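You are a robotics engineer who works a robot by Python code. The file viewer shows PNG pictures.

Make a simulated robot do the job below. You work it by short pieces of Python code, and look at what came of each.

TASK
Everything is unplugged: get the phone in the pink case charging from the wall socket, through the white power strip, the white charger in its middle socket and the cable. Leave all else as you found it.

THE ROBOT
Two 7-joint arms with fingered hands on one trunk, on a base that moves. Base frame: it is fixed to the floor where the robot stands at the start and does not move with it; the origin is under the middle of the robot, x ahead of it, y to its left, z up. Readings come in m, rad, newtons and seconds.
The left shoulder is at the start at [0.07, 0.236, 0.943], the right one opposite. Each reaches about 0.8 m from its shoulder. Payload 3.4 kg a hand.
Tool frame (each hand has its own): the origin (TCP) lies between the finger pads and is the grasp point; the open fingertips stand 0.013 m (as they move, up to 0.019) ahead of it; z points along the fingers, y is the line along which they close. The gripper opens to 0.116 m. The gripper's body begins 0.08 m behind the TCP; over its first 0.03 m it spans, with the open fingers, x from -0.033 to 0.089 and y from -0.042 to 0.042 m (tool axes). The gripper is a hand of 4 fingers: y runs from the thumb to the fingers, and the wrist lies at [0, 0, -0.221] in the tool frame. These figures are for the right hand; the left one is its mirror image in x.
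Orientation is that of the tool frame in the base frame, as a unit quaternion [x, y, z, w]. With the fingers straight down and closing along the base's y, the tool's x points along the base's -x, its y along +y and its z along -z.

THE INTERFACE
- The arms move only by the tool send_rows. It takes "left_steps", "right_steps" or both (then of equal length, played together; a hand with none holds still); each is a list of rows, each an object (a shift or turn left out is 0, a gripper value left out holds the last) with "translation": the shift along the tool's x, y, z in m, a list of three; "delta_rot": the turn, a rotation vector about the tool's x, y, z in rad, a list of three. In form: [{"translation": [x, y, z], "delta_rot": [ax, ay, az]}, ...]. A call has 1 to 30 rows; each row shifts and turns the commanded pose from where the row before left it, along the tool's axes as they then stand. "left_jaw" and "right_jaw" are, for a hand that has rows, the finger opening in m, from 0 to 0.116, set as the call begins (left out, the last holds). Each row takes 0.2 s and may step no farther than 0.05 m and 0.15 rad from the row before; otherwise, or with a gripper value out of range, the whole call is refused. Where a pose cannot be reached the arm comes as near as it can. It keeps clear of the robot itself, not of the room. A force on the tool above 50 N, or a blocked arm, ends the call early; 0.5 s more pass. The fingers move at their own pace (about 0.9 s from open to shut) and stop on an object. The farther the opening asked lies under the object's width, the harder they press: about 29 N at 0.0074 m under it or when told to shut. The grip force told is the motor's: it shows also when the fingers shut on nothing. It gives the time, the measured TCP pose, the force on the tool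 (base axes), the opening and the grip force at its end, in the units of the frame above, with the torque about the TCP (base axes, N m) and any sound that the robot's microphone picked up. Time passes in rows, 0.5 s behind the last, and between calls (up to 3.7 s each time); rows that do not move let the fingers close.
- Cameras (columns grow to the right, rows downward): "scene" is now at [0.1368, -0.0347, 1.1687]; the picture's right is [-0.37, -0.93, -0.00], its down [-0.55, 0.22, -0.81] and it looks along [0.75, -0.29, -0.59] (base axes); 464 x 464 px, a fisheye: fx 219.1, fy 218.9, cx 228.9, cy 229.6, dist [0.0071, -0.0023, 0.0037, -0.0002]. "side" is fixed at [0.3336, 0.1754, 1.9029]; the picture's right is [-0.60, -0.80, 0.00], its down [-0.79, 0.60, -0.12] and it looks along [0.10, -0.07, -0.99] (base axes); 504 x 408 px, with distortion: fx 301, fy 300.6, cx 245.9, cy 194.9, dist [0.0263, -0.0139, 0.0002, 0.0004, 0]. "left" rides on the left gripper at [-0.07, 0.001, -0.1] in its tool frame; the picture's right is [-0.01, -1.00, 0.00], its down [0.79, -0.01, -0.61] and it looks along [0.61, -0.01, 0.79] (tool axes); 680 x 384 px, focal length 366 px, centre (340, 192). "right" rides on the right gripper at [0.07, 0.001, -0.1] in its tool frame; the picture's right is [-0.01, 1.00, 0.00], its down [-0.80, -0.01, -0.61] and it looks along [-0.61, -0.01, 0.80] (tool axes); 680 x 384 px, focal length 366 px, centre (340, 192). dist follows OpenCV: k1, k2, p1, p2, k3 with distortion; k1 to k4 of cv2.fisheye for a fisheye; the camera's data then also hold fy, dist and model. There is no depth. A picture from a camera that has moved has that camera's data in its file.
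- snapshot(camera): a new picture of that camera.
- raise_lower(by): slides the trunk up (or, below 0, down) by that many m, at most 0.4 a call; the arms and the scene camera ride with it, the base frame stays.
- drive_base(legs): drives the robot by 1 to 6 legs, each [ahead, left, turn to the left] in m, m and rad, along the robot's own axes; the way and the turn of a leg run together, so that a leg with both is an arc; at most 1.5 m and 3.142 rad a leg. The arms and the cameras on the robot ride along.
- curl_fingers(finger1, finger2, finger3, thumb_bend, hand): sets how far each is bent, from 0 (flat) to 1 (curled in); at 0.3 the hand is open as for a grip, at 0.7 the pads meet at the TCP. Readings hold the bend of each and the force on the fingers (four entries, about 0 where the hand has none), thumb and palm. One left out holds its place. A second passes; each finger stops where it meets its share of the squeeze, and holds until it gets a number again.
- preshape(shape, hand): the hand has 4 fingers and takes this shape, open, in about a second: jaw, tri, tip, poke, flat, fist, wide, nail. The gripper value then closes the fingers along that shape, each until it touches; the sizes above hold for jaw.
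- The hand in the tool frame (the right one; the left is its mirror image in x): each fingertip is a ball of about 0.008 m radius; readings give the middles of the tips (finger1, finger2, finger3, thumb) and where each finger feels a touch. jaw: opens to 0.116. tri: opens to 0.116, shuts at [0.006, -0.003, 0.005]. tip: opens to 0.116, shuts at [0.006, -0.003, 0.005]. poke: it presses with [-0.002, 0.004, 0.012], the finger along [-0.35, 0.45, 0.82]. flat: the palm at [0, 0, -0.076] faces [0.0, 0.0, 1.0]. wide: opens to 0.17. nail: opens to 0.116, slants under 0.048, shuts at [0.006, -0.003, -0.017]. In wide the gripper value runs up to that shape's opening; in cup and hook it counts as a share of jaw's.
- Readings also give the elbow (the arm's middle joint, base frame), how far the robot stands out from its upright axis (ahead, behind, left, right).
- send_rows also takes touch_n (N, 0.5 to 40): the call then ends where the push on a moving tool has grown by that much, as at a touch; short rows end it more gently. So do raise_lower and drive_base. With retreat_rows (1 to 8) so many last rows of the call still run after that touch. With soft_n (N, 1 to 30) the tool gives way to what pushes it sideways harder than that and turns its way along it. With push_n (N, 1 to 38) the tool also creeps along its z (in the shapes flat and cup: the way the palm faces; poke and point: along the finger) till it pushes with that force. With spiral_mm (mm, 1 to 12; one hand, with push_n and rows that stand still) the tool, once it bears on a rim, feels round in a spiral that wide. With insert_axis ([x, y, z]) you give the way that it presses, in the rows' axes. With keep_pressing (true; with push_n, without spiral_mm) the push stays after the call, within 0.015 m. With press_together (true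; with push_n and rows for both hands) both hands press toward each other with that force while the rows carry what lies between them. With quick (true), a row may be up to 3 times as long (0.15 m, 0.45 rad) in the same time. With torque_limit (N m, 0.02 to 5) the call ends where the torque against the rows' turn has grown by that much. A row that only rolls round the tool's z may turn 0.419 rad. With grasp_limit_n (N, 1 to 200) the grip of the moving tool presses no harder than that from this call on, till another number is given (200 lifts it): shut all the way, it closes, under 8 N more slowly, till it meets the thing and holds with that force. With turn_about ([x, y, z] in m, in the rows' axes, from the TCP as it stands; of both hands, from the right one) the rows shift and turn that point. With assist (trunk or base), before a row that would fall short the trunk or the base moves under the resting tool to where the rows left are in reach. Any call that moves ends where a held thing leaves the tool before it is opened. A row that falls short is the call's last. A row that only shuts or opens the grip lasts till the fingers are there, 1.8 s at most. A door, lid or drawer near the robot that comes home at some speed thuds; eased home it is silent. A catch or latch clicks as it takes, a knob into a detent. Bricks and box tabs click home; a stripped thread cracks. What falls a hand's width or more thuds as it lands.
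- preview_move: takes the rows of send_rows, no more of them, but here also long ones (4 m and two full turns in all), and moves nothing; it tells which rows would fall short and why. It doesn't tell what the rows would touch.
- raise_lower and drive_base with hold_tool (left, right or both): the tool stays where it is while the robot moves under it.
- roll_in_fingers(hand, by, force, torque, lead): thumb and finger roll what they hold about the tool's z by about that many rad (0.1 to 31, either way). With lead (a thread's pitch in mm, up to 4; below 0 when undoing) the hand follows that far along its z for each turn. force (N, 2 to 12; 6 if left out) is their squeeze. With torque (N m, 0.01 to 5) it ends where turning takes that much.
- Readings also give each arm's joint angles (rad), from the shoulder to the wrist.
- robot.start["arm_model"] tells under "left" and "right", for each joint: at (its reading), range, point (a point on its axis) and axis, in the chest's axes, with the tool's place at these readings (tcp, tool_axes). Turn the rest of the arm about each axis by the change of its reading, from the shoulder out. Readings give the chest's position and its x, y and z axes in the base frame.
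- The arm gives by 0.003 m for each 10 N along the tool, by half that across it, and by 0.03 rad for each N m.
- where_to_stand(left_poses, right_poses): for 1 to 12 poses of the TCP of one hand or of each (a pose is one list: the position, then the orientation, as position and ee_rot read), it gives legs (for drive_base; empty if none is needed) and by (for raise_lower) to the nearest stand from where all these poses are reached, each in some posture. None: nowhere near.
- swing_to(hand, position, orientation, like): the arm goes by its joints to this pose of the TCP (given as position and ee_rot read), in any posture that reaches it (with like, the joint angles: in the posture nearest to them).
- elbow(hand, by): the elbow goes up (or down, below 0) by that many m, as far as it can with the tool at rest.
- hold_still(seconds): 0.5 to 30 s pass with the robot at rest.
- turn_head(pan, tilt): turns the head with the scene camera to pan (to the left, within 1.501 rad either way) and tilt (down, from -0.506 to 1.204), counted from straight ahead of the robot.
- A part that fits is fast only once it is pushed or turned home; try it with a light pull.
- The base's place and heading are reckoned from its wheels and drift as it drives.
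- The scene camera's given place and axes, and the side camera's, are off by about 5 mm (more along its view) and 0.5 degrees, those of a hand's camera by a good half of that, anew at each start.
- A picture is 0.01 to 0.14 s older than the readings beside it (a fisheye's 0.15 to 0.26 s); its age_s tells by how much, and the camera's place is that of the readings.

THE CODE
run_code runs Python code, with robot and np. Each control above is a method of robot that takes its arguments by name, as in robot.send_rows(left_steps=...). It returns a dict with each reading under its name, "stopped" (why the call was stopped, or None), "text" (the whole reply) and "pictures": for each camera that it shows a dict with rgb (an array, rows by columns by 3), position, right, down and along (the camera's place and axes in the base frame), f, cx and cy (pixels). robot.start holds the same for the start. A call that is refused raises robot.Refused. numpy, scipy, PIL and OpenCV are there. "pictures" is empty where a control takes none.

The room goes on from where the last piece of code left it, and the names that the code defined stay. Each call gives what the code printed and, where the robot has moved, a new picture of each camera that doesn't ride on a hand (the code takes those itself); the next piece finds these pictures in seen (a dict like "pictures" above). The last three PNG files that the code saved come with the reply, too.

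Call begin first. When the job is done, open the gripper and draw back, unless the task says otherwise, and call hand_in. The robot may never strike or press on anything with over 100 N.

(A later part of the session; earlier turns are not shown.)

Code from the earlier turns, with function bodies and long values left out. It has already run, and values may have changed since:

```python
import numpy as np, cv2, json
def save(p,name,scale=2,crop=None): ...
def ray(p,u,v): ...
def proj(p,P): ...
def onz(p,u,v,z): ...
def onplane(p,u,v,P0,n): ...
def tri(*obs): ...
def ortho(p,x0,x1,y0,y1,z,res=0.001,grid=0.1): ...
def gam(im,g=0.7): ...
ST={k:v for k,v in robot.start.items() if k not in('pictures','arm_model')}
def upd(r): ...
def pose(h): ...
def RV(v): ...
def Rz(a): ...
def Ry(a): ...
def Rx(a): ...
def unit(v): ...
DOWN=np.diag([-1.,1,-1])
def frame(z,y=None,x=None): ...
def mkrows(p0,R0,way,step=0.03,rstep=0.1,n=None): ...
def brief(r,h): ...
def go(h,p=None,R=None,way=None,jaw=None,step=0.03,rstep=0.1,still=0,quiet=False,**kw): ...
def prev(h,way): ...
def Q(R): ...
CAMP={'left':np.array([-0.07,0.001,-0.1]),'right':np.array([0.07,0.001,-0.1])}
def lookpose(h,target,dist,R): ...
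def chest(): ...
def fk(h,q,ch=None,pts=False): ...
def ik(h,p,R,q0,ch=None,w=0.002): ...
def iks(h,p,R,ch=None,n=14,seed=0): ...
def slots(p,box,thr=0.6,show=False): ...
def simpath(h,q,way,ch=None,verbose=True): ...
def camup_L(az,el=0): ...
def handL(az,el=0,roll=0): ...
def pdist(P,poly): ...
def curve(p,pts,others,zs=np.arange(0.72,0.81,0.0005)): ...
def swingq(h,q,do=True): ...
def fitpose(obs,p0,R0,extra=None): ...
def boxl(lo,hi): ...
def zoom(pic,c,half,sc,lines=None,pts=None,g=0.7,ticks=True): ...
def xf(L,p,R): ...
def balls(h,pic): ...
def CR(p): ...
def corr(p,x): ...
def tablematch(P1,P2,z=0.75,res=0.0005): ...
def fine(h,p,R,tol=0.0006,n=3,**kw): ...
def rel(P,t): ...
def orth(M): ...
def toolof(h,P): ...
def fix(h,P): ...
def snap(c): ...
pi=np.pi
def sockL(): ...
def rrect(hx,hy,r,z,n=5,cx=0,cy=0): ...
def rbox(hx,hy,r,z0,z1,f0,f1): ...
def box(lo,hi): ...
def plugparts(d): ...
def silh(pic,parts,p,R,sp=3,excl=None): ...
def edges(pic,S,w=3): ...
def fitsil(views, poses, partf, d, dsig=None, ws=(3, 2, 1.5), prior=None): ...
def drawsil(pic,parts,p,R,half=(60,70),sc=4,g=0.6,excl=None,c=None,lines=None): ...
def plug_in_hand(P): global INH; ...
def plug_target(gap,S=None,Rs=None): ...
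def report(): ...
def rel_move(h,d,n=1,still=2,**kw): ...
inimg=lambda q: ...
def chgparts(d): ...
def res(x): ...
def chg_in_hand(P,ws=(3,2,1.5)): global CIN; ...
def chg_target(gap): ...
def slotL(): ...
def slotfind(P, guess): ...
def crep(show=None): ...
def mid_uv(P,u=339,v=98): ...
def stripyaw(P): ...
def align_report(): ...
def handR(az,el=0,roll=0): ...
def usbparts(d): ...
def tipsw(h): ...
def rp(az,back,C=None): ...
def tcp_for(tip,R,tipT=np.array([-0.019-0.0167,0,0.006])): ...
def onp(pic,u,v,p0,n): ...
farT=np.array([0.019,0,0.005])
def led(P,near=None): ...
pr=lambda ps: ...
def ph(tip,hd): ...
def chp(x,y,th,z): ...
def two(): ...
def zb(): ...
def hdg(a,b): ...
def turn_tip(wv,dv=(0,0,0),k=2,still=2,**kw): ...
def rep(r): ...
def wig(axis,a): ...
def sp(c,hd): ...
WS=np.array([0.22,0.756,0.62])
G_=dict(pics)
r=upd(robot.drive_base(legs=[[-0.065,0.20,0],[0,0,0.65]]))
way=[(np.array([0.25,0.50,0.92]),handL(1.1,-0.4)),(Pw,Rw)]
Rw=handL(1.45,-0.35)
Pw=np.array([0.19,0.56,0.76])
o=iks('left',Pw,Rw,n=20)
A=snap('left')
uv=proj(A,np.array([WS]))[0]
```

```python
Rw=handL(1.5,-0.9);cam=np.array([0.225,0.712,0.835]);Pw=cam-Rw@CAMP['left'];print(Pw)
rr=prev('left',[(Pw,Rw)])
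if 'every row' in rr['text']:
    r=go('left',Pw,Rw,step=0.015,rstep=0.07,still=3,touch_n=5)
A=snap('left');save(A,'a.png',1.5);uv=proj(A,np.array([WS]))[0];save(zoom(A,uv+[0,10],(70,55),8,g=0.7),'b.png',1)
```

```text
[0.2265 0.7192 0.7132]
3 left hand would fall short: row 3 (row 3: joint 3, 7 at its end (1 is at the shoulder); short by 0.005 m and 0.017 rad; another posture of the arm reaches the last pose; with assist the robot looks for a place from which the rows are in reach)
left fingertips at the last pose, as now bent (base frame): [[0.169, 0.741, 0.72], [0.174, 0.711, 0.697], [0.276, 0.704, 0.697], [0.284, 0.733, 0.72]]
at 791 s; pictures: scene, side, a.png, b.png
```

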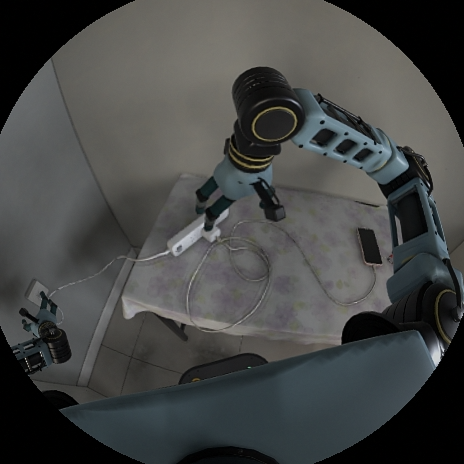

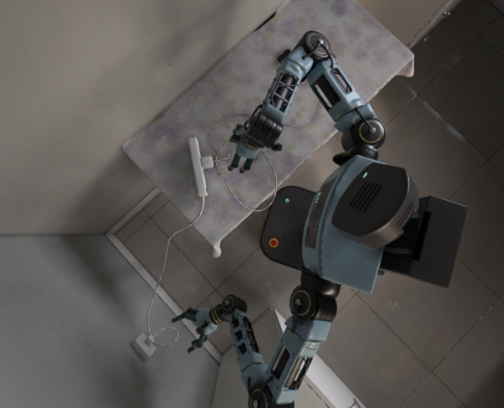

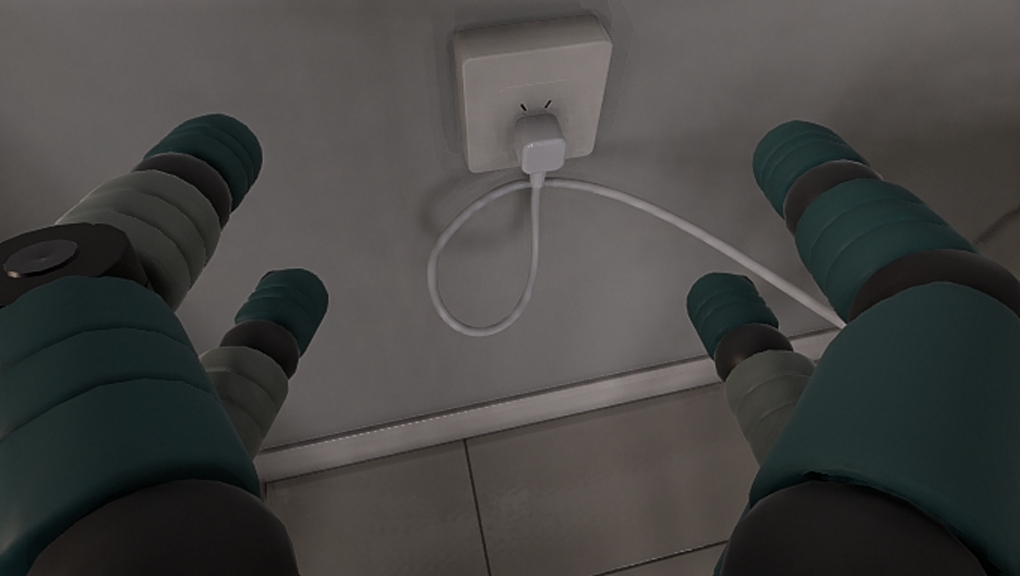

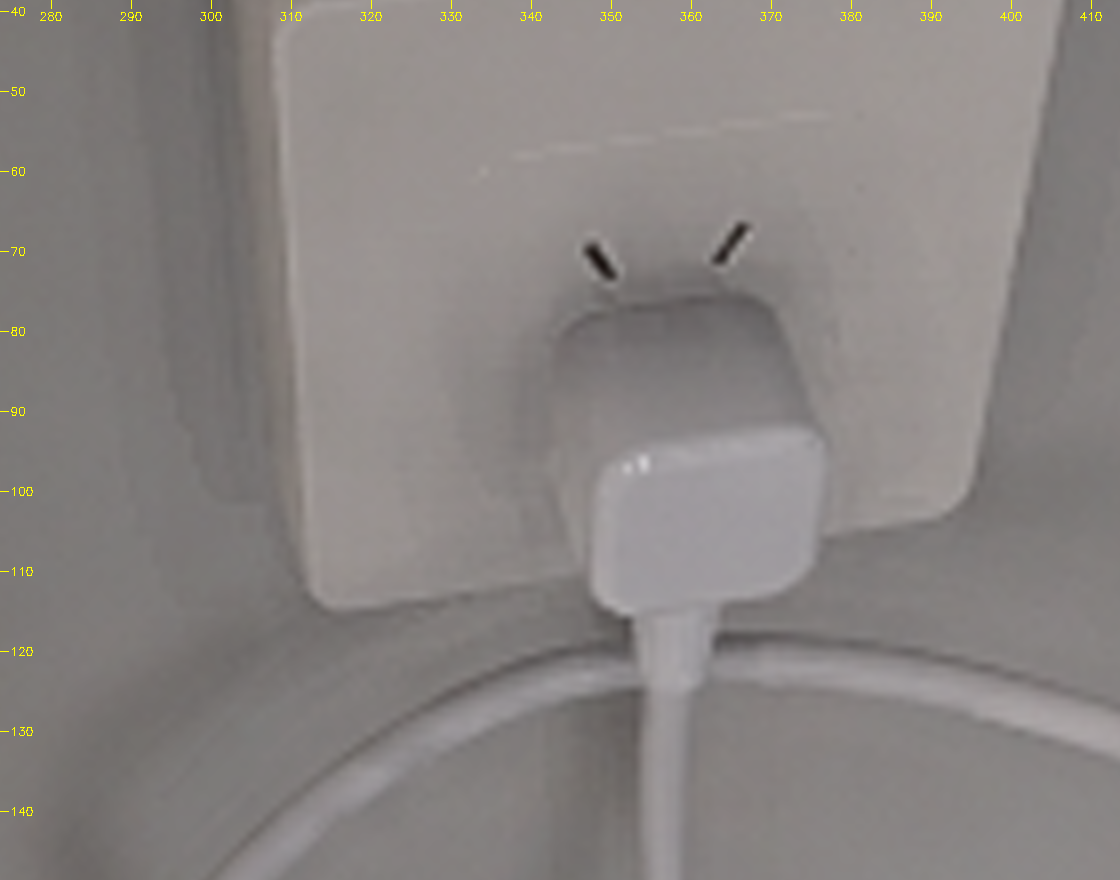

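```python
for el,cy,cz,az in [(-0.75,0.70,0.83,1.55),(-0.65,0.69,0.825,1.6),(-0.55,0.68,0.82,1.65)]:
    Rw=handL(az,el);cam=np.array([0.215,cy,cz]);Pw=cam-Rw@CAMP['left'];print(Pw)
    rr=prev('left',[(Pw,Rw)])
    if 'every row' in rr['text']:
        r=go('left',Pw,Rw,step=0.015,rstep=0.07,still=3,touch_n=5);break
A=snap('left');save(A,'a.png',1.2);uv=proj(A,np.array([WS]))[0];save(zoom(A,uv+[0,10],(70,55),8,g=0.7),'b.png',1)
uv=proj(G_['G2'],np.array([WS]))[0];save(zoom(G_['G2'],uv+[0,10],(70,55),8,g=0.7),'c.png',1);print(G_['G2']['position'],A['position'])
```

```text
[0.2165 0.7254 0.7106]
3 every row is in reach
left fingertips at the last pose, as now bent (base frame): [[0.158, 0.743, 0.72], [0.164, 0.717, 0.692], [0.267, 0.715, 0.693], [0.274, 0.741, 0.72]]
[left] t=799.2 p=[0.2169 0.7258 0.711 ] z=[ 0.014  0.731 -0.682] y=[-1.     0.022  0.003] F=[-0.3, 0.7, 0.4] T=[0.03, -0.01, 0.02] gap=0.1009 gf=0.0 stop=None
    ["left joints allow a turn about the tool's z of: [0.0, -6.283]"]
[0.237  0.585  0.7013] [0.2152 0.6977 0.8249]
at 799 s; pictures: scene, side, a.png, b.png, c.png
```

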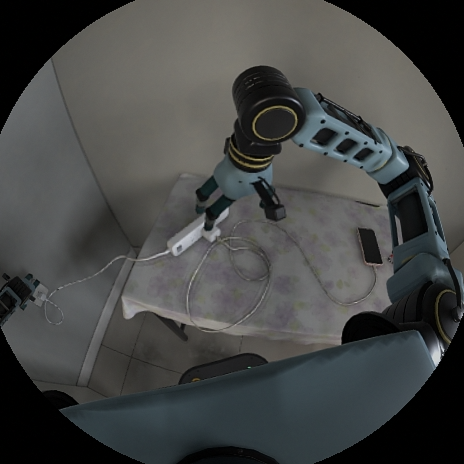

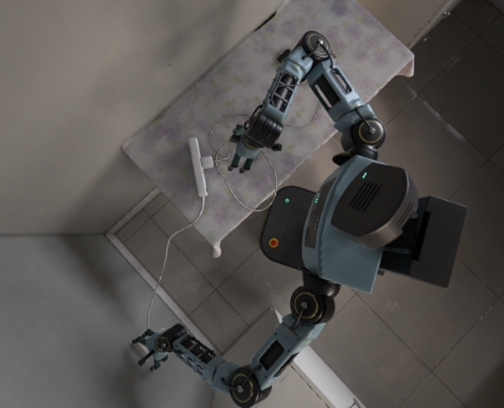

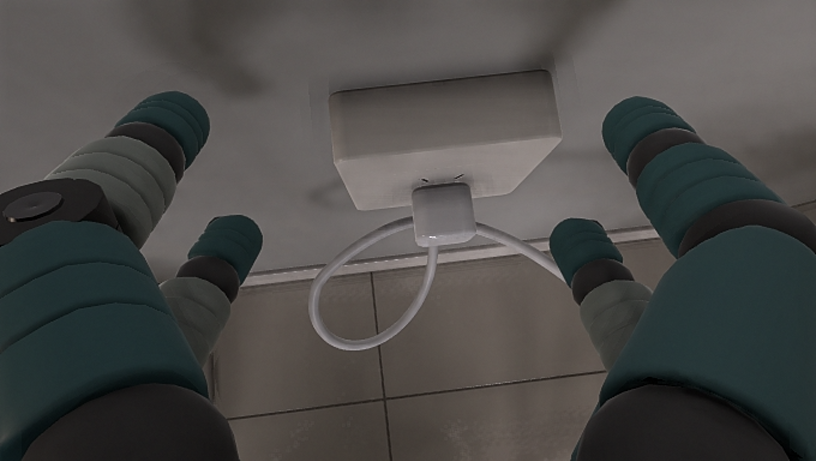

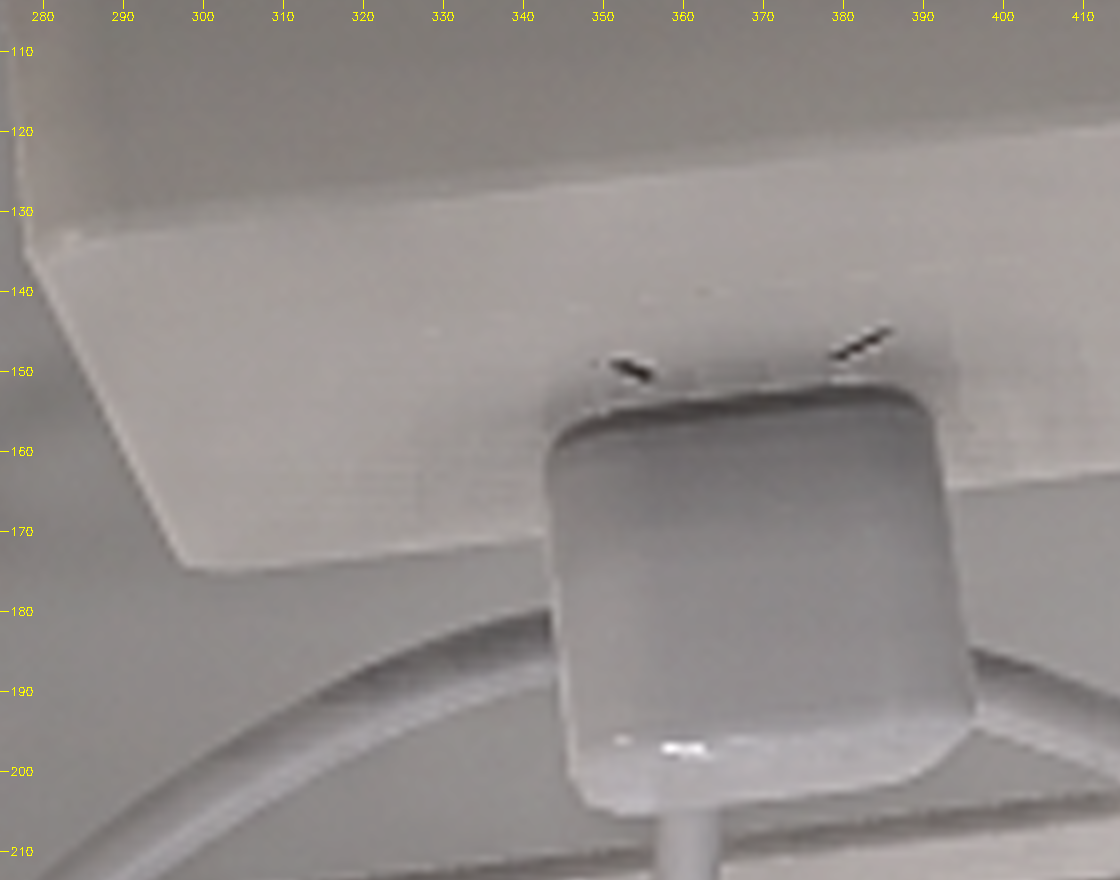

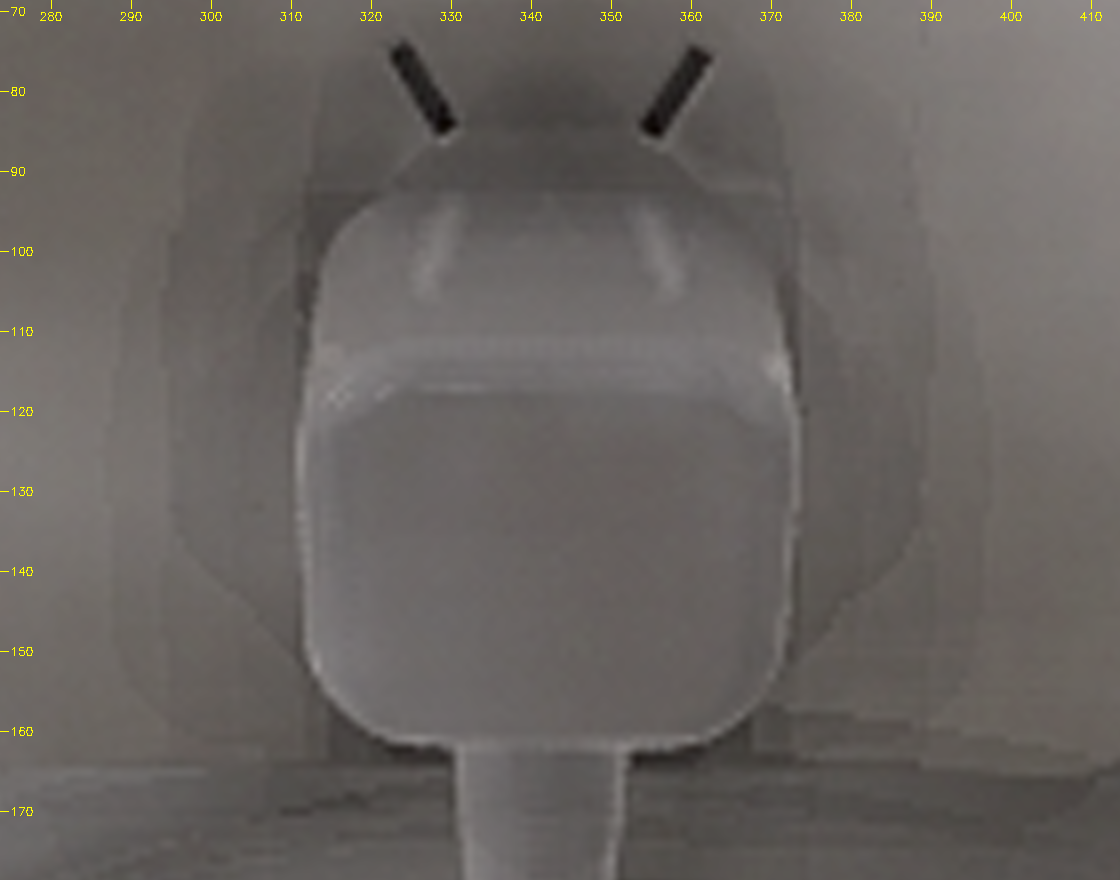

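```python
e1=onz(A,284,134,0.663);e2=onz(A,460,114,0.663);wn=hdg(e1,e2)+pi/2;print(e1,e2,wn)
PR=onz(A,371,199,0.6115);print(PR)
wnv=np.array([np.cos(wn),np.sin(wn),0])
Rq=handL(wn,-0.42);Pq=PR-0.03*wnv-Rq@farT
way=[(pose('left')[0]-0.06*wnv,pose('left')[1]),(Pq-0.02*wnv,Rq),(Pq+0.03*wnv,Rq)]
rr=prev('left',way);simpath('left',ST['left_joint angles'],way)
S=snap('side');print(onz(S,203,193,0.78),ST['right_joint angles'])
Rr=handR(1.6,-0.1);Pr=np.array([0.575,0.09,0.86])
prev('right',[(np.array([0.56,0.03,0.95]),handR(1.9,-0.8)),(Pr,Rr)]);print(pose('right')[1][:,0])
```

```text
[0.1908 0.7517 0.663 ] [0.2725 0.7604 0.663 ] 1.6766900761820345
[0.2347 0.7283 0.6115]
4 every row is in reach
left fingertips at the last pose, as now bent (base frame): [[0.175, 0.738, 0.646], [0.184, 0.723, 0.612], [0.287, 0.734, 0.612], [0.291, 0.75, 0.647]]
[ 0.95  1.37 -1.57  1.61  0.39 -0.95 -2.86] margin 0.15 err 0.0 elbow [-0.01  0.4   1.04]
[ 0.77  0.92 -1.61  1.08 -0.03 -1.11 -2.4 ] margin 0.15 err 0.0001 elbow [0.08 0.39 0.95]
[ 0.78  0.82 -1.59  0.78 -0.01 -0.9  -2.44] margin 0.15 err 0.0001 elbow [0.1  0.38 0.94]
[0.5451 0.2184 0.78  ] [1.611, 0.78, -1.154, 2.231, 1.574, -1.806, -0.347]
11 every row is in reach
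right fingertips at the last pose, as now bent (base frame): [[0.633, 0.098, 0.878], [0.633, 0.096, 0.84], [0.517, 0.092, 0.84], [0.517, 0.096, 0.878]]
[-0.6717 -0.6775 -0.2997]
at 799 s; pictures: scene, side
```

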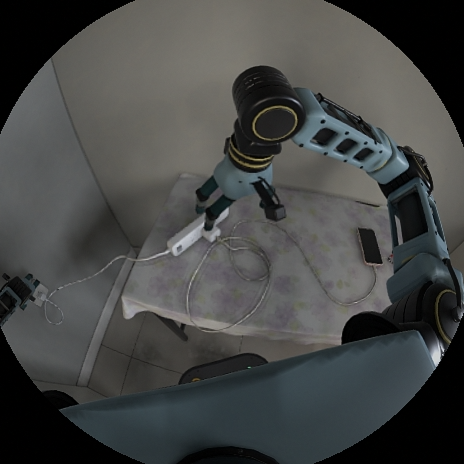

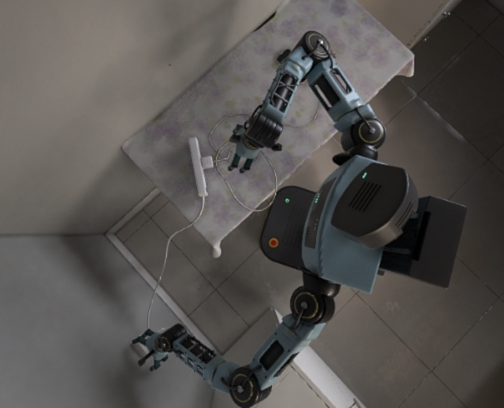

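```python
pR,RR=pose('right');rr=prev('right',[(np.array([0.50,0.13,0.89]),RR)])
if 'every row' in rr['text']:r=go('right',np.array([0.50,0.13,0.89]),RR,step=0.02,still=1)
r=go('left',way=[(pose('left')[0]-0.07*wnv,pose('left')[1]),(Pq-0.02*wnv,Rq),(Pq+0.006*wnv,Rq)],jaw=0.0,step=0.02,still=3)
A=snap('left');B=snap('right');save(A,'a.png',1.3);save(B,'b.png',1.3);print(led(B))
```

```text
2 every row is in reach
right fingertips at the last pose, as now bent (base frame): [[0.447, 0.159, 0.88], [0.472, 0.185, 0.89], [0.555, 0.104, 0.89], [0.529, 0.078, 0.879]]
[right] t=801.4 p=[0.4998 0.131  0.8876] z=[ 0.211  0.212 -0.954] y=[-0.71   0.704 -0.001] F=[-1.3, 0.0, -0.6] T=[0.01, 0.01, 0.04] gap=0.1004 gf=0.1 stop=None
    ["right joints allow a turn about the tool's z of: [3.316, -2.793]"]
[left] t=804.7 p=[0.2365 0.7065 0.6318] z=[-0.098  0.905 -0.413] y=[-0.994 -0.109 -0.005] F=[0.1, 0.0, -0.8] T=[0.0, -0.04, 0.01] gap=0.0044 gf=0.1 stop=None
    ["left joints allow a turn about the tool's z of: [0.698, -6.109]"]
(array([364.5, 116.5]), array([0.5404, 0.1932, 0.781 ]), 6, array([68., 24., 28.]))
at 805 s; pictures: scene, side, a.png, b.png
```

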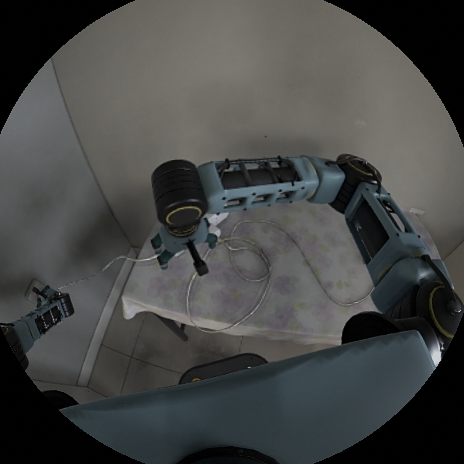

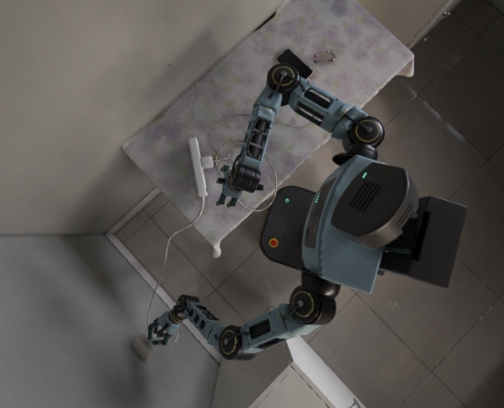

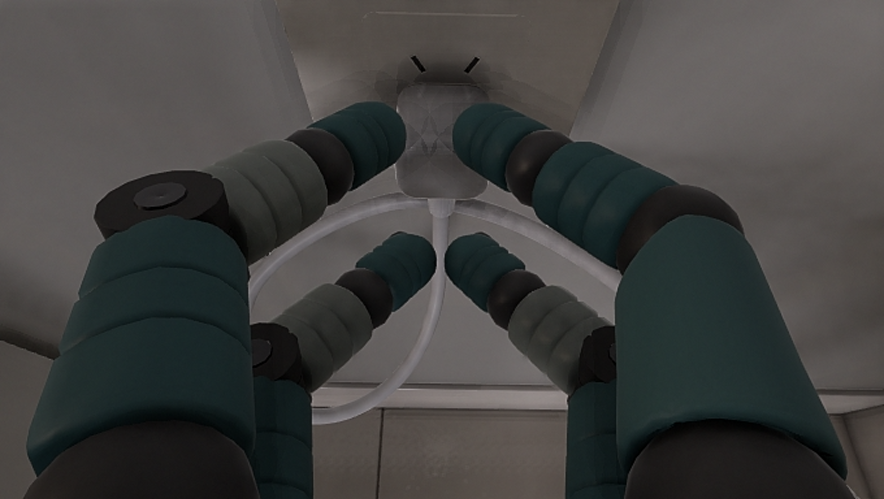

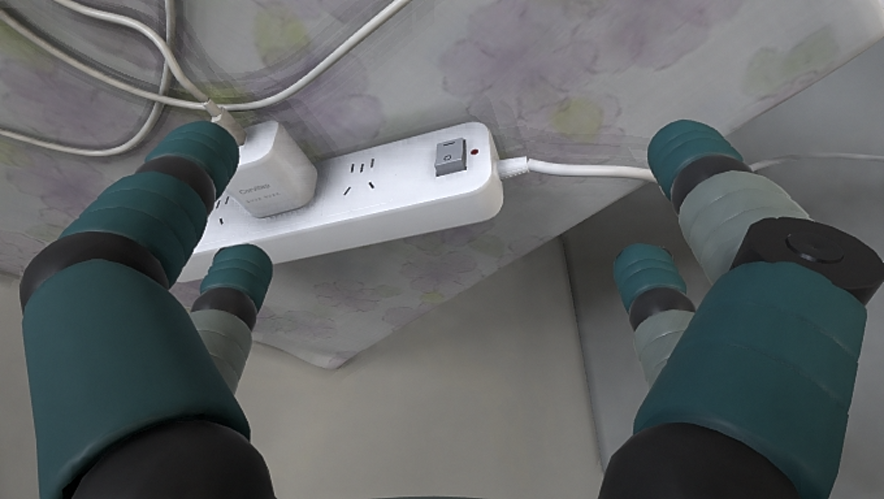

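```python
c=onplane(A,443/1.3,160/1.3,PR,wnv);print(c,PR)
a,b=onplane(A,398/1.3,170/1.3,PR,wnv),onplane(A,489/1.3,170/1.3,PR,wnv);print('width',np.linalg.norm(a-b))
print([onplane(A,443/1.3,v/1.3,PR,wnv) for v in (120,198)])
p,R=pose('left');b=p+R@farT;print(b)
dv=c-0.018*wnv-b;print(dv)
r=rel_move('left',dv,3,4,left_jaw=0.0)
A=snap('left');save(zoom(A,(340,150),(110,90),4,g=0.6),'a.png',1);print(ST['left_fingertips'])
```

```text
[0.2351 0.7284 0.6241] [0.2347 0.7283 0.6115]
width 0.026758233727329432
[array([0.2348, 0.7284, 0.6402]), array([0.2354, 0.7284, 0.6049])]
[0.2374 0.7019 0.6121]
[-0.0005  0.0085  0.0121]
[left] t=806.2 p=[0.2372 0.7146 0.6437] z=[-0.096  0.906 -0.413] y=[-0.994 -0.107 -0.003] F=[-0.2, 0.0, -0.4] T=[-0.01, -0.05, 0.0] gap=0.0 gf=28.9 stop=None
    ["left joints allow a turn about the tool's z of: [0.698, -6.283]"]
[[-0.0186, 0.0064, 0.0038], [0.0192, 0.0043, 0.0053], [0.0192, -0.0053, 0.005], [-0.0185, -0.002, 0.0031]]
at 806 s; pictures: scene, side, a.png
```

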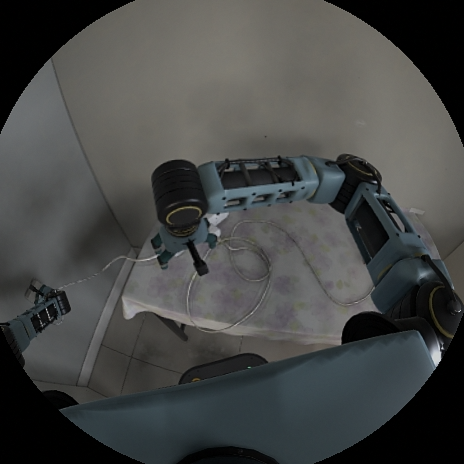

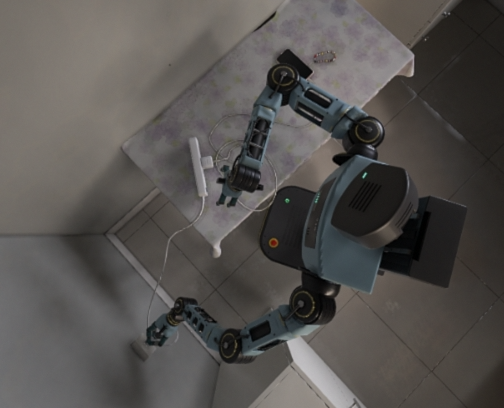

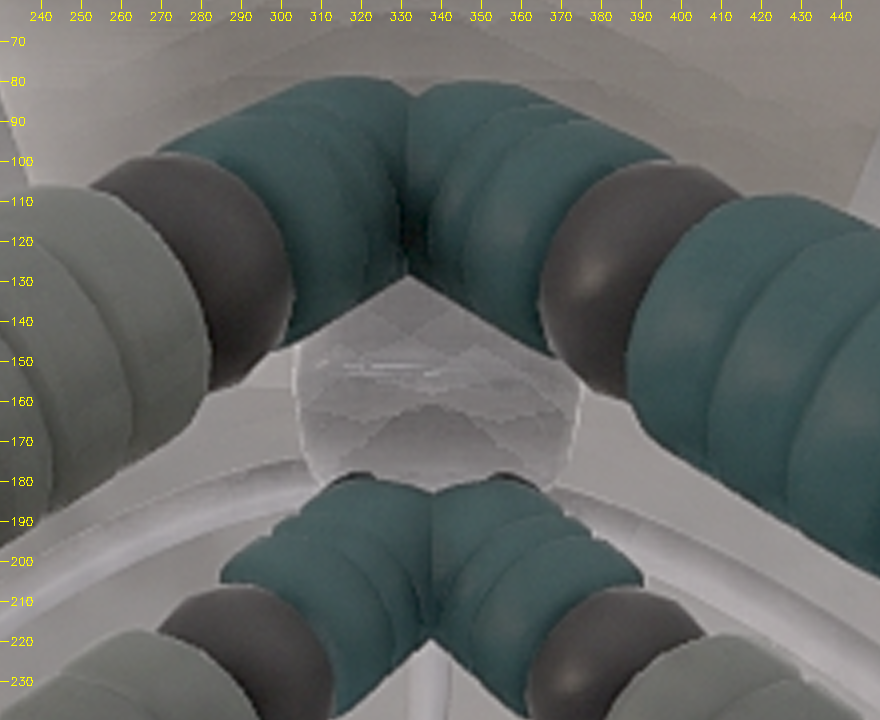

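```python
print(pose('left')); print(pose('right'))
print(tipsw('left'))
pl=snap('left'); pr=snap('right'); ps=snap('side')
save(pl['rgb'],'l.png',1.5); save(pr['rgb'],'r.png',1.5); save(ps['rgb'],'s.png',2)
print(led(pr))
```

```text
(array([0.2357, 0.7146, 0.6431]), array([[ 0.0488, -0.9938, -0.1003],
       [-0.4111, -0.1115,  0.9047],
       [-0.9103, -0.0029, -0.414 ]]))
(array([0.4999, 0.1309, 0.888 ]), array([[-0.6717, -0.71  ,  0.2115],
       [-0.6775,  0.7042,  0.2124],
       [-0.2997, -0.0006, -0.954 ]]))
[[0.228  0.725  0.6584]
 [0.2318 0.711  0.6234]
 [0.2414 0.7118 0.6236]
 [0.2365 0.7252 0.6586]]
(array([364.5, 116.5]), array([0.5404, 0.1932, 0.781 ]), 6, array([71., 26., 29.]))
at 806 s; pictures: l.png, r.png, s.png
```

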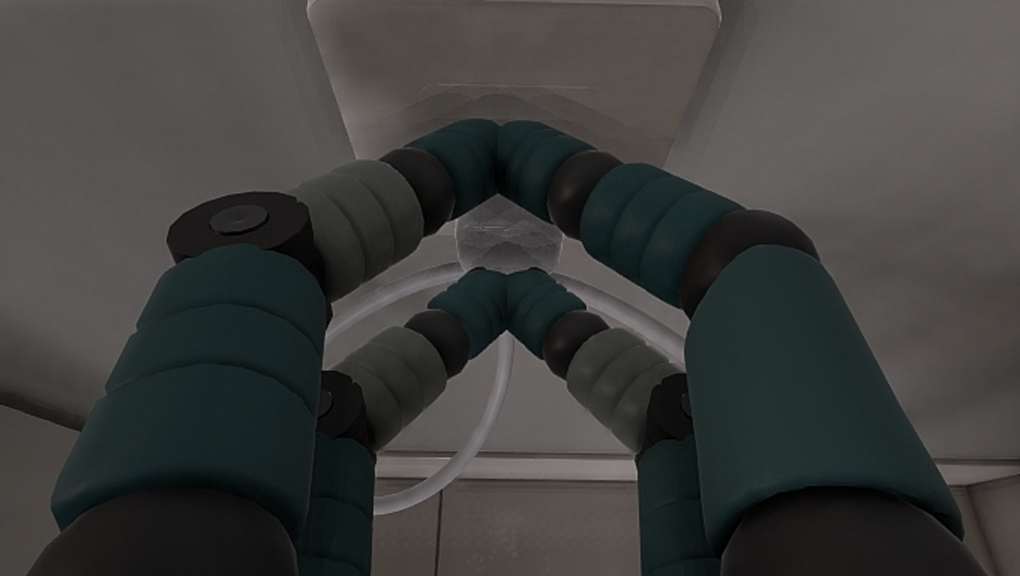

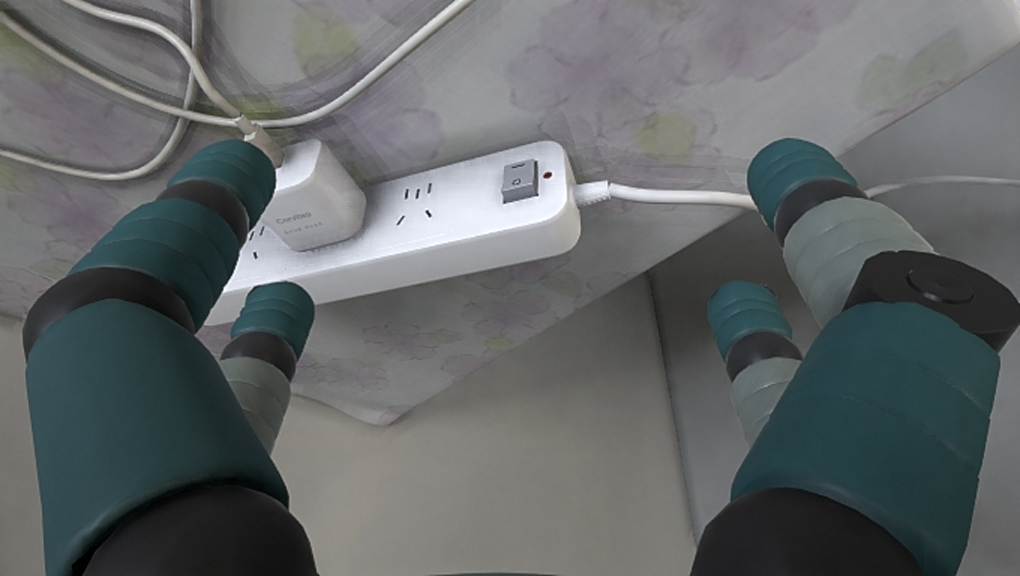

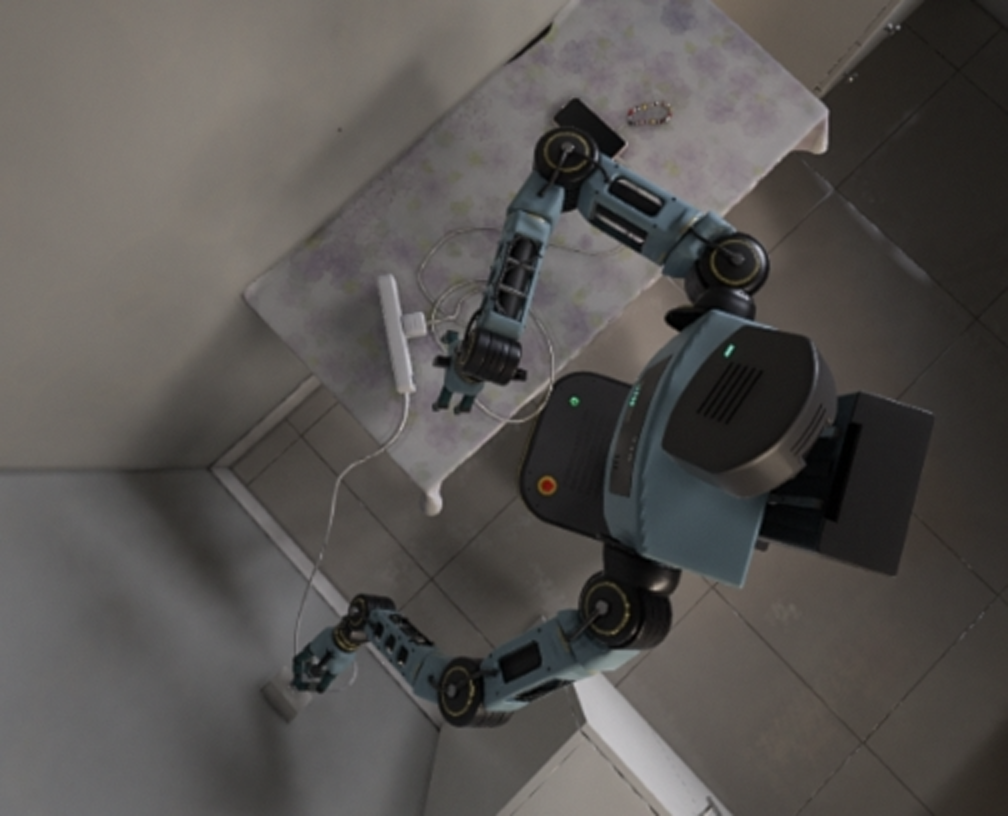

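```python
print(wnv)
r=rel_move('left',0.013*wnv,13,2,touch_n=6)
print(tipsw('left'), ST.get('left_finger touch'), [k for k in ST if k.startswith('left')])
print(r['text'])
pl=snap('left'); save(pl,'l.png',1.5)
```

```text
[-0.1057  0.9944  0.    ]
[left] t=808.6 p=[0.2353 0.7197 0.6436] z=[-0.097  0.904 -0.416] y=[-0.994 -0.108 -0.004] F=[-0.1, -1.1, -0.1] T=[0.02, -0.01, -0.02] gap=0.0 gf=29.2 stop=stopped in row 9 (left hand): the force on the tool changed by as much as was asked; the commanded pose now lies on the row's line, as far along as the tool got
    ["left joints allow a turn about the tool's z of: [0.698, -6.283]", "stopped in row 9 (left hand): the force on the tool changed by as much as was asked; the commanded pose now lies on the row's line, as far along as the tool got"]
[[0.2277 0.7301 0.6589]
 [0.2314 0.7161 0.6239]
 [0.241  0.7169 0.6241]
 [0.2361 0.7304 0.6591]] None ['left_position', 'left_ee_rot', 'left_force', 'left_torque', 'left_finger_gap', 'left_finger_force', 'left_shape', 'left_bend', 'left_finger forces', 'left_fingertips', 'left_joint angles', 'left_elbow', "left joints allow a turn about the tool's z of", 'left_mean force', 'left hand out of reach, approached as far as the arm can', 'left_derived', 'left_touch']
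time_s: 808.6
left_position: [0.2353, 0.7197, 0.6436]
left_ee_rot: [0.627, -0.561, -0.401, -0.362]
left_force: [-0.1, -1.1, -0.1]
left_torque: [0.02, -0.01, -0.02]
left_finger_gap: 0.0
left_finger_force: 29.2
left_shape: jaw
left_bend: [0.71, 0.71, 0.71, 0.7]
left_finger forces: [0.0, 0.0, 0.1, 0.1, 0.1, 0.1]
left_fingertips: [[-0.0186, 0.0064, 0.0038], [0.0192, 0.0043, 0.0053], [0.0192, -0.0053, 0.005], [-0.0185, -0.002, 0.0031]]
left_joint angles: [0.838, 0.911, -1.662, 0.96, 0.033, -0.984, -2.428]
left_elbow: [0.0865, 0.3885, 0.9546]
right_position: [0.4999, 0.1309, 0.888]
right_ee_rot: [-0.38, 0.912, 0.058, 0.14]
right_force: [0.5, 1.0, 0.7]
right_torque: [0.0, 0.01, -0.04]
right_finger_gap: 0.1004
right_finger_force: 0.0
right_shape: nail
right_bend: [0.35, 0.36, 0.36, 0.35]
right_finger forces: [0.0, 0.0, 0.1, 0.0, 0.1, 0.0]
right_fingertips: [[0.0189, 0.058, 0.0042], [-0.0189, 0.0583, 0.0045], [-0.019, -0.0583, 0.0046], [0.0198, -0.0575, 0.005]]
right_joint angles: [1.456, 0.428, -1.421, 2.068, 1.223, -1.66, -0.175]
right_elbow: [0.6112, -0.1769, 1.0596]
left joints allow a turn about the tool's z of: [0.698, -6.283]
trunk travel left (down, up): [-0.592, 0.348]
robot x, y, heading: [0.1527, -0.0895, 0.587]
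stands out: [0.55, 0.263, 0.655, 0.381]
chest position: [0.1587, -0.0874, 1.0849]
chest axes: [[0.8313, 0.5558, -0.0026], [-0.5558, 0.8313, -0.0012], [0.0015, 0.0024, 1.0]]
head pan, tilt: [-0.3, 0.901]
stopped in row 9 (left hand): the force on the tool changed by as much as was asked; the commanded pose now lies on the row's line, as far along as the tool got
at 809 s; pictures: scene, side, l.png
```

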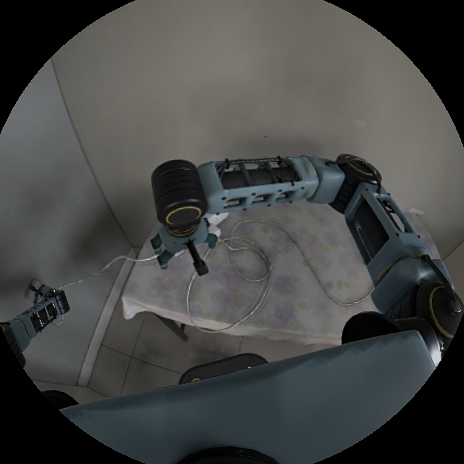

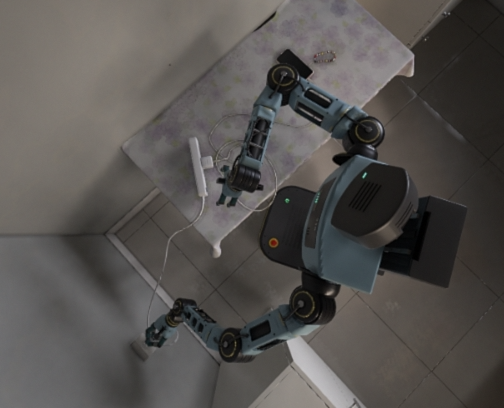

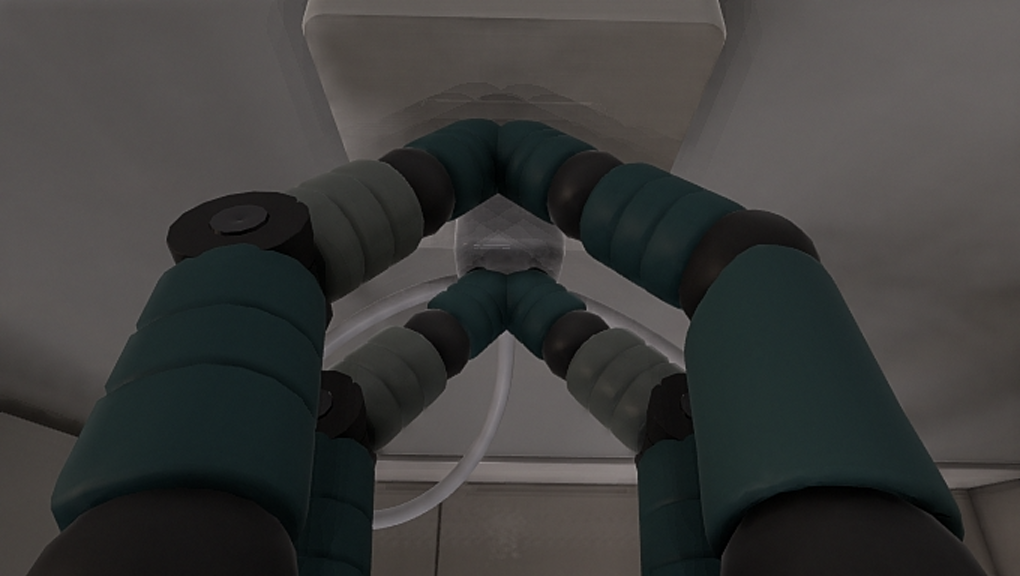

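```python
p0=pose('left')[0].copy()
for i in range(4):
    r=rel_move('left',0.0025*wnv,3,2)
    print(((pose('left')[0]-p0)@wnv).round(4), ST['left_finger forces'], ST.get('left_touch'), ST['left_mean force'], (tipsw('left')[1:3].mean(0)-p0)@wnv)
    if abs(np.array(ST['left_force'])@wnv)>27 or r['stopped']: break
pl=snap('left'); save(pl,'l.png',1.5)
pr=snap('right'); print(led(pr))
```

```text
[left] t=809.6 p=[0.2353 0.7199 0.6435] z=[-0.097  0.906 -0.412] y=[-0.994 -0.108 -0.002] F=[0.0, -7.5, 0.6] T=[-0.14, 0.0, 0.01] gap=0.0 gf=29.1 stop=None
    ["left joints allow a turn about the tool's z of: [0.698, -6.283]"]
-0.0004 [0.1, 0.0, 0.1, 0.0, 0.1, 0.0] [None, [0.0126, 0.0353, -0.0356], [0.014, -0.016, -0.006], None] [0.11, -6.98, 0.6] -0.0034909635156135724
[left] t=810.7 p=[0.2355 0.72   0.6435] z=[-0.098  0.904 -0.416] y=[-0.994 -0.107 -0.   ] F=[-1.0, -14.1, 1.5] T=[-0.23, 0.02, 0.07] gap=0.0 gf=29.0 stop=None
    ["left joints allow a turn about the tool's z of: [0.698, -6.283]"]
-0.0003 [0.0, 0.0, 0.1, 0.0, 0.0, 0.1] [None, [0.0126, 0.0353, -0.0356], [0.014, -0.016, -0.006], None] [-0.87, -13.48, 1.42] -0.0034942371630977756
[left] t=811.8 p=[0.2356 0.7202 0.6435] z=[-0.101  0.902 -0.419] y=[-0.994 -0.111  0.001] F=[-0.6, -17.9, 0.9] T=[-0.32, 0.02, 0.06] gap=0.0 gf=29.2 stop=None
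    ["left joints allow a turn about the tool's z of: [0.698, -6.283]"]
-0.0001 [0.0, 0.1, 0.0, 0.0, 0.0, 0.1] [None, [0.0126, 0.0353, -0.0356], [0.014, -0.016, -0.006], None] [-1.26, -18.02, 2.39] -0.003381802779120661
[left] t=812.9 p=[0.2352 0.7203 0.644 ] z=[-0.097  0.9   -0.425] y=[-0.994 -0.107  0.   ] F=[-1.5, -23.0, 2.0] T=[-0.41, 0.05, 0.08] gap=0.0 gf=29.0 stop=None
    ["left joints allow a turn about the tool's z of: [0.698, -6.109]"]
0.0 [0.1, 0.1, 0.1, 0.0, 0.0, 0.1] [None, [0.0126, 0.0353, -0.0356], [0.014, -0.016, -0.006], None] [-1.5, -22.94, 2.62] -0.0033608802944664292
(array([367., 117.]), array([0.5409, 0.1941, 0.781 ]), 7, array([78., 30., 34.]))
at 813 s; pictures: scene, side, l.png
```

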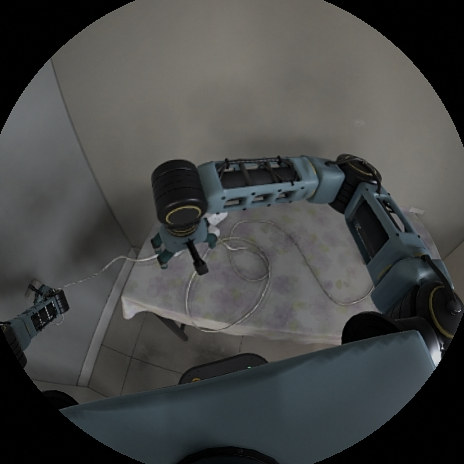

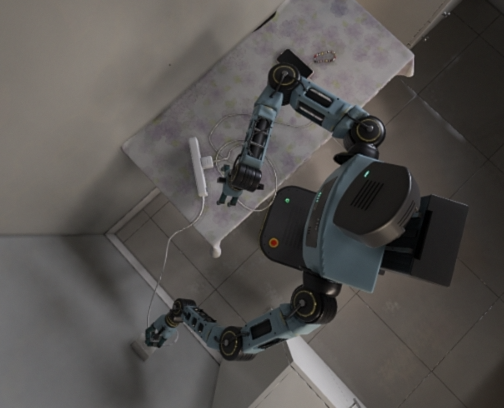

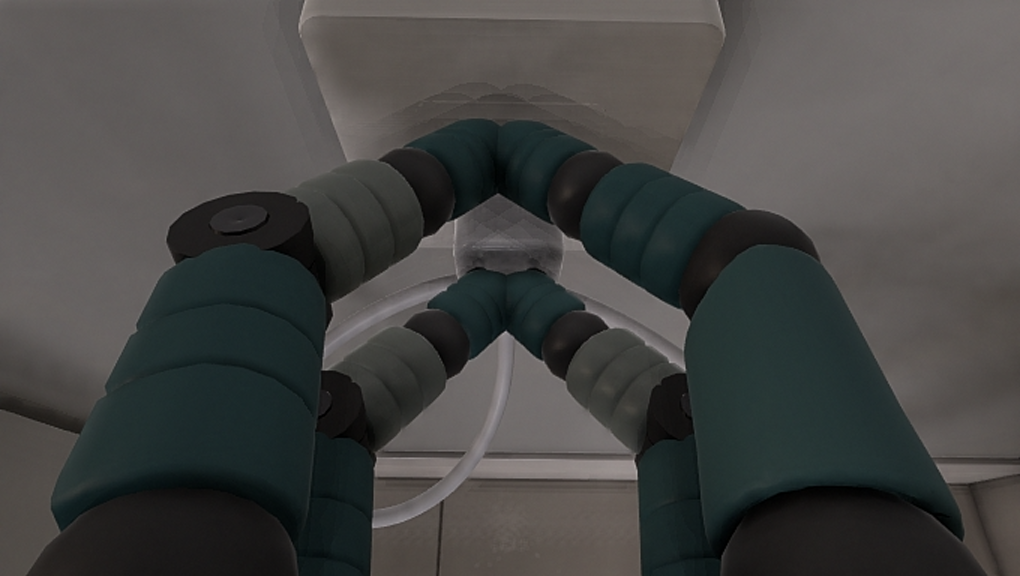

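```python
for i in range(4):
    r=rel_move('left',0.002*wnv,2,2)
    print(((pose('left')[0]-p0)@wnv).round(4), ST['left_mean force'], (tipsw('left')[1:3].mean(0)-p0)@wnv)
    if abs(np.array(ST['left_force'])@wnv)>33 or r['stopped']: break
r=rel_move('left',-0.06*wnv,6,2)
pl=snap('left'); save(pl,'l.png',1.5)
pr=snap('right'); print(led(pr))
save(zoom(pr,(350,120),(50,30),10),'r.png',1)
```

```text
[left] t=813.8 p=[0.2352 0.7204 0.6441] z=[-0.099  0.899 -0.426] y=[-0.994 -0.108  0.002] F=[-0.5, -25.8, 2.1] T=[-0.49, 0.05, 0.05] gap=0.0 gf=29.3 stop=None
    ["left joints allow a turn about the tool's z of: [0.698, -6.109]"]
0.0001 [-1.23, -26.99, 2.34] -0.003283538860661244
[left] t=815.0 p=[0.2355 0.7206 0.644 ] z=[-0.096  0.898 -0.429] y=[-0.994 -0.105  0.002] F=[-3.2, -34.2, 2.4] T=[-0.59, 0.04, 0.08] gap=0.0 gf=29.3 stop=None
    ["left joints allow a turn about the tool's z of: [0.698, -6.109]"]
0.0003 [-2.6, -33.04, 3.52] -0.003749902793415778
[left] t=817.2 p=[0.2419 0.6756 0.6426] z=[-0.1    0.906 -0.411] y=[-0.994 -0.11  -0.001] F=[-0.7, 0.5, 0.3] T=[0.03, 0.02, 0.02] gap=0.0 gf=28.9 stop=None
    ["left joints allow a turn about the tool's z of: [0.698, -6.283]"]
(array([364.5, 116.5]), array([0.5415, 0.1961, 0.781 ]), 6, array([61., 21., 24.]))
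at 817 s; pictures: scene, side, l.png, r.png
```

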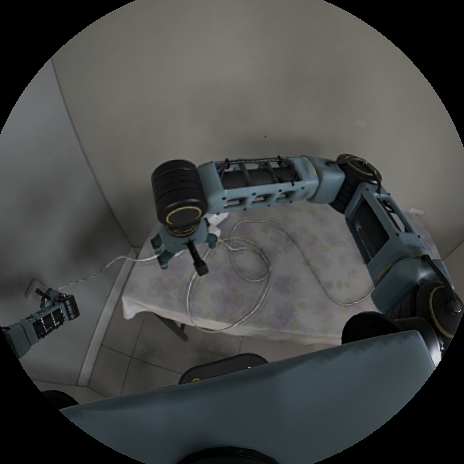

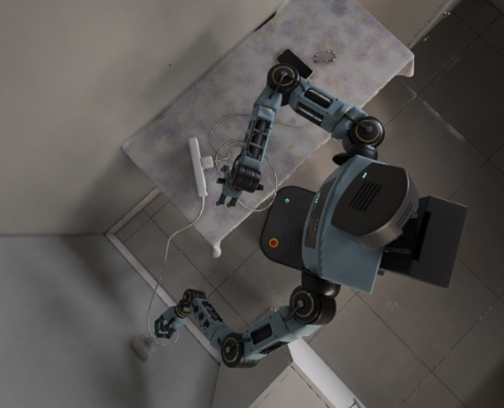

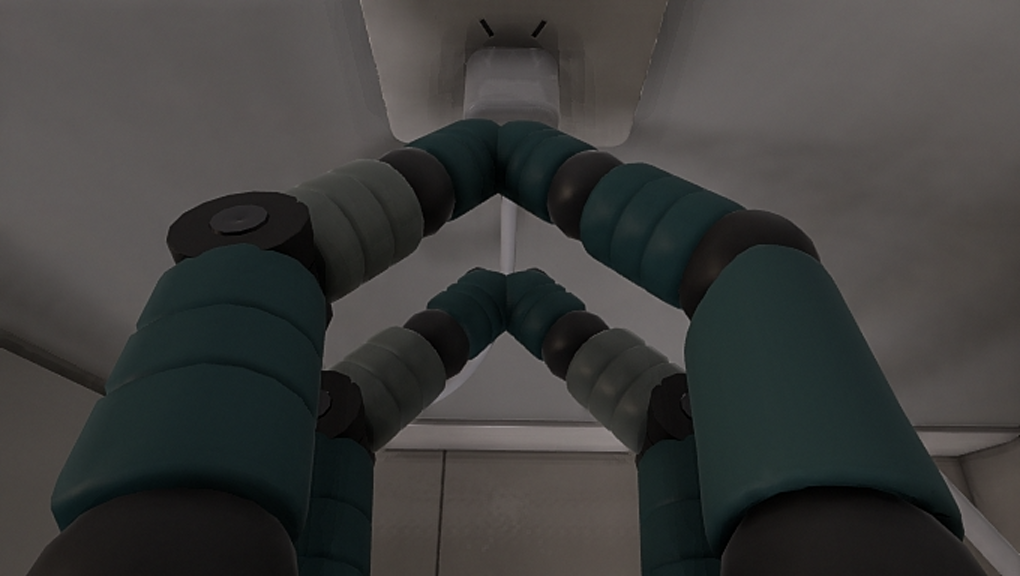

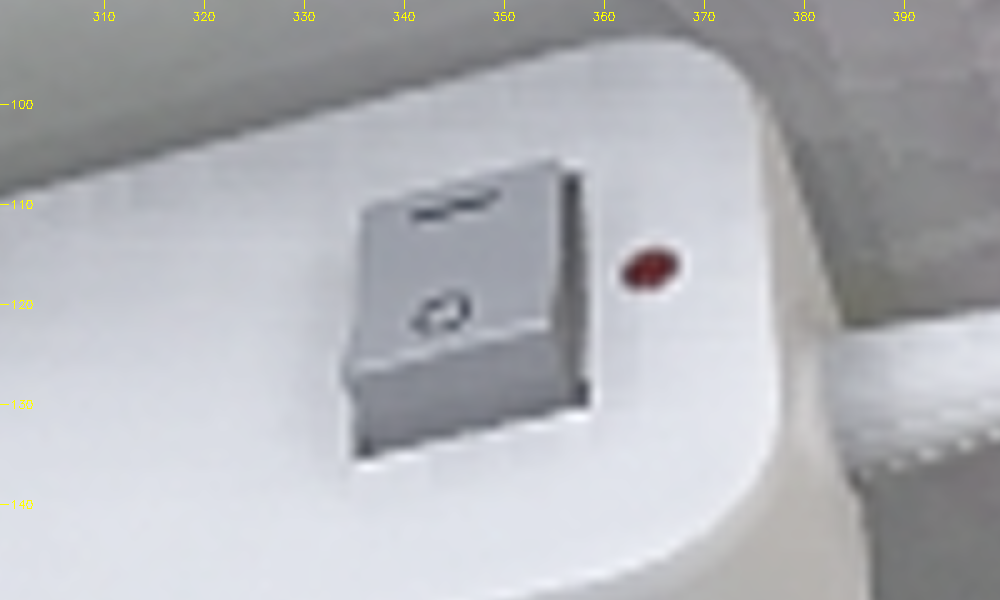

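```python
p,R=pose('left')
r=go('left',p-0.04*wnv+np.array([0,0,-0.0]),handL(1.677,-0.35),jaw=0.116)
pl=snap('left'); save(gam(pl['rgb'],0.6),'l.png',1.8)
sc=seen['scene']
sc=snap('scene'); save(gam(sc['rgb'],0.7),'sc.png',2.5)
```

```text
[left] t=818.2 p=[0.2456 0.6363 0.642 ] z=[-0.093  0.934 -0.345] y=[-0.995 -0.1   -0.004] F=[-0.9, -0.6, -0.1] T=[0.02, -0.01, -0.02] gap=0.1151 gf=0.1 stop=None
    ["left joints allow a turn about the tool's z of: [1.047, -6.283]"]
at 818 s; pictures: scene, side, l.png, sc.png
```

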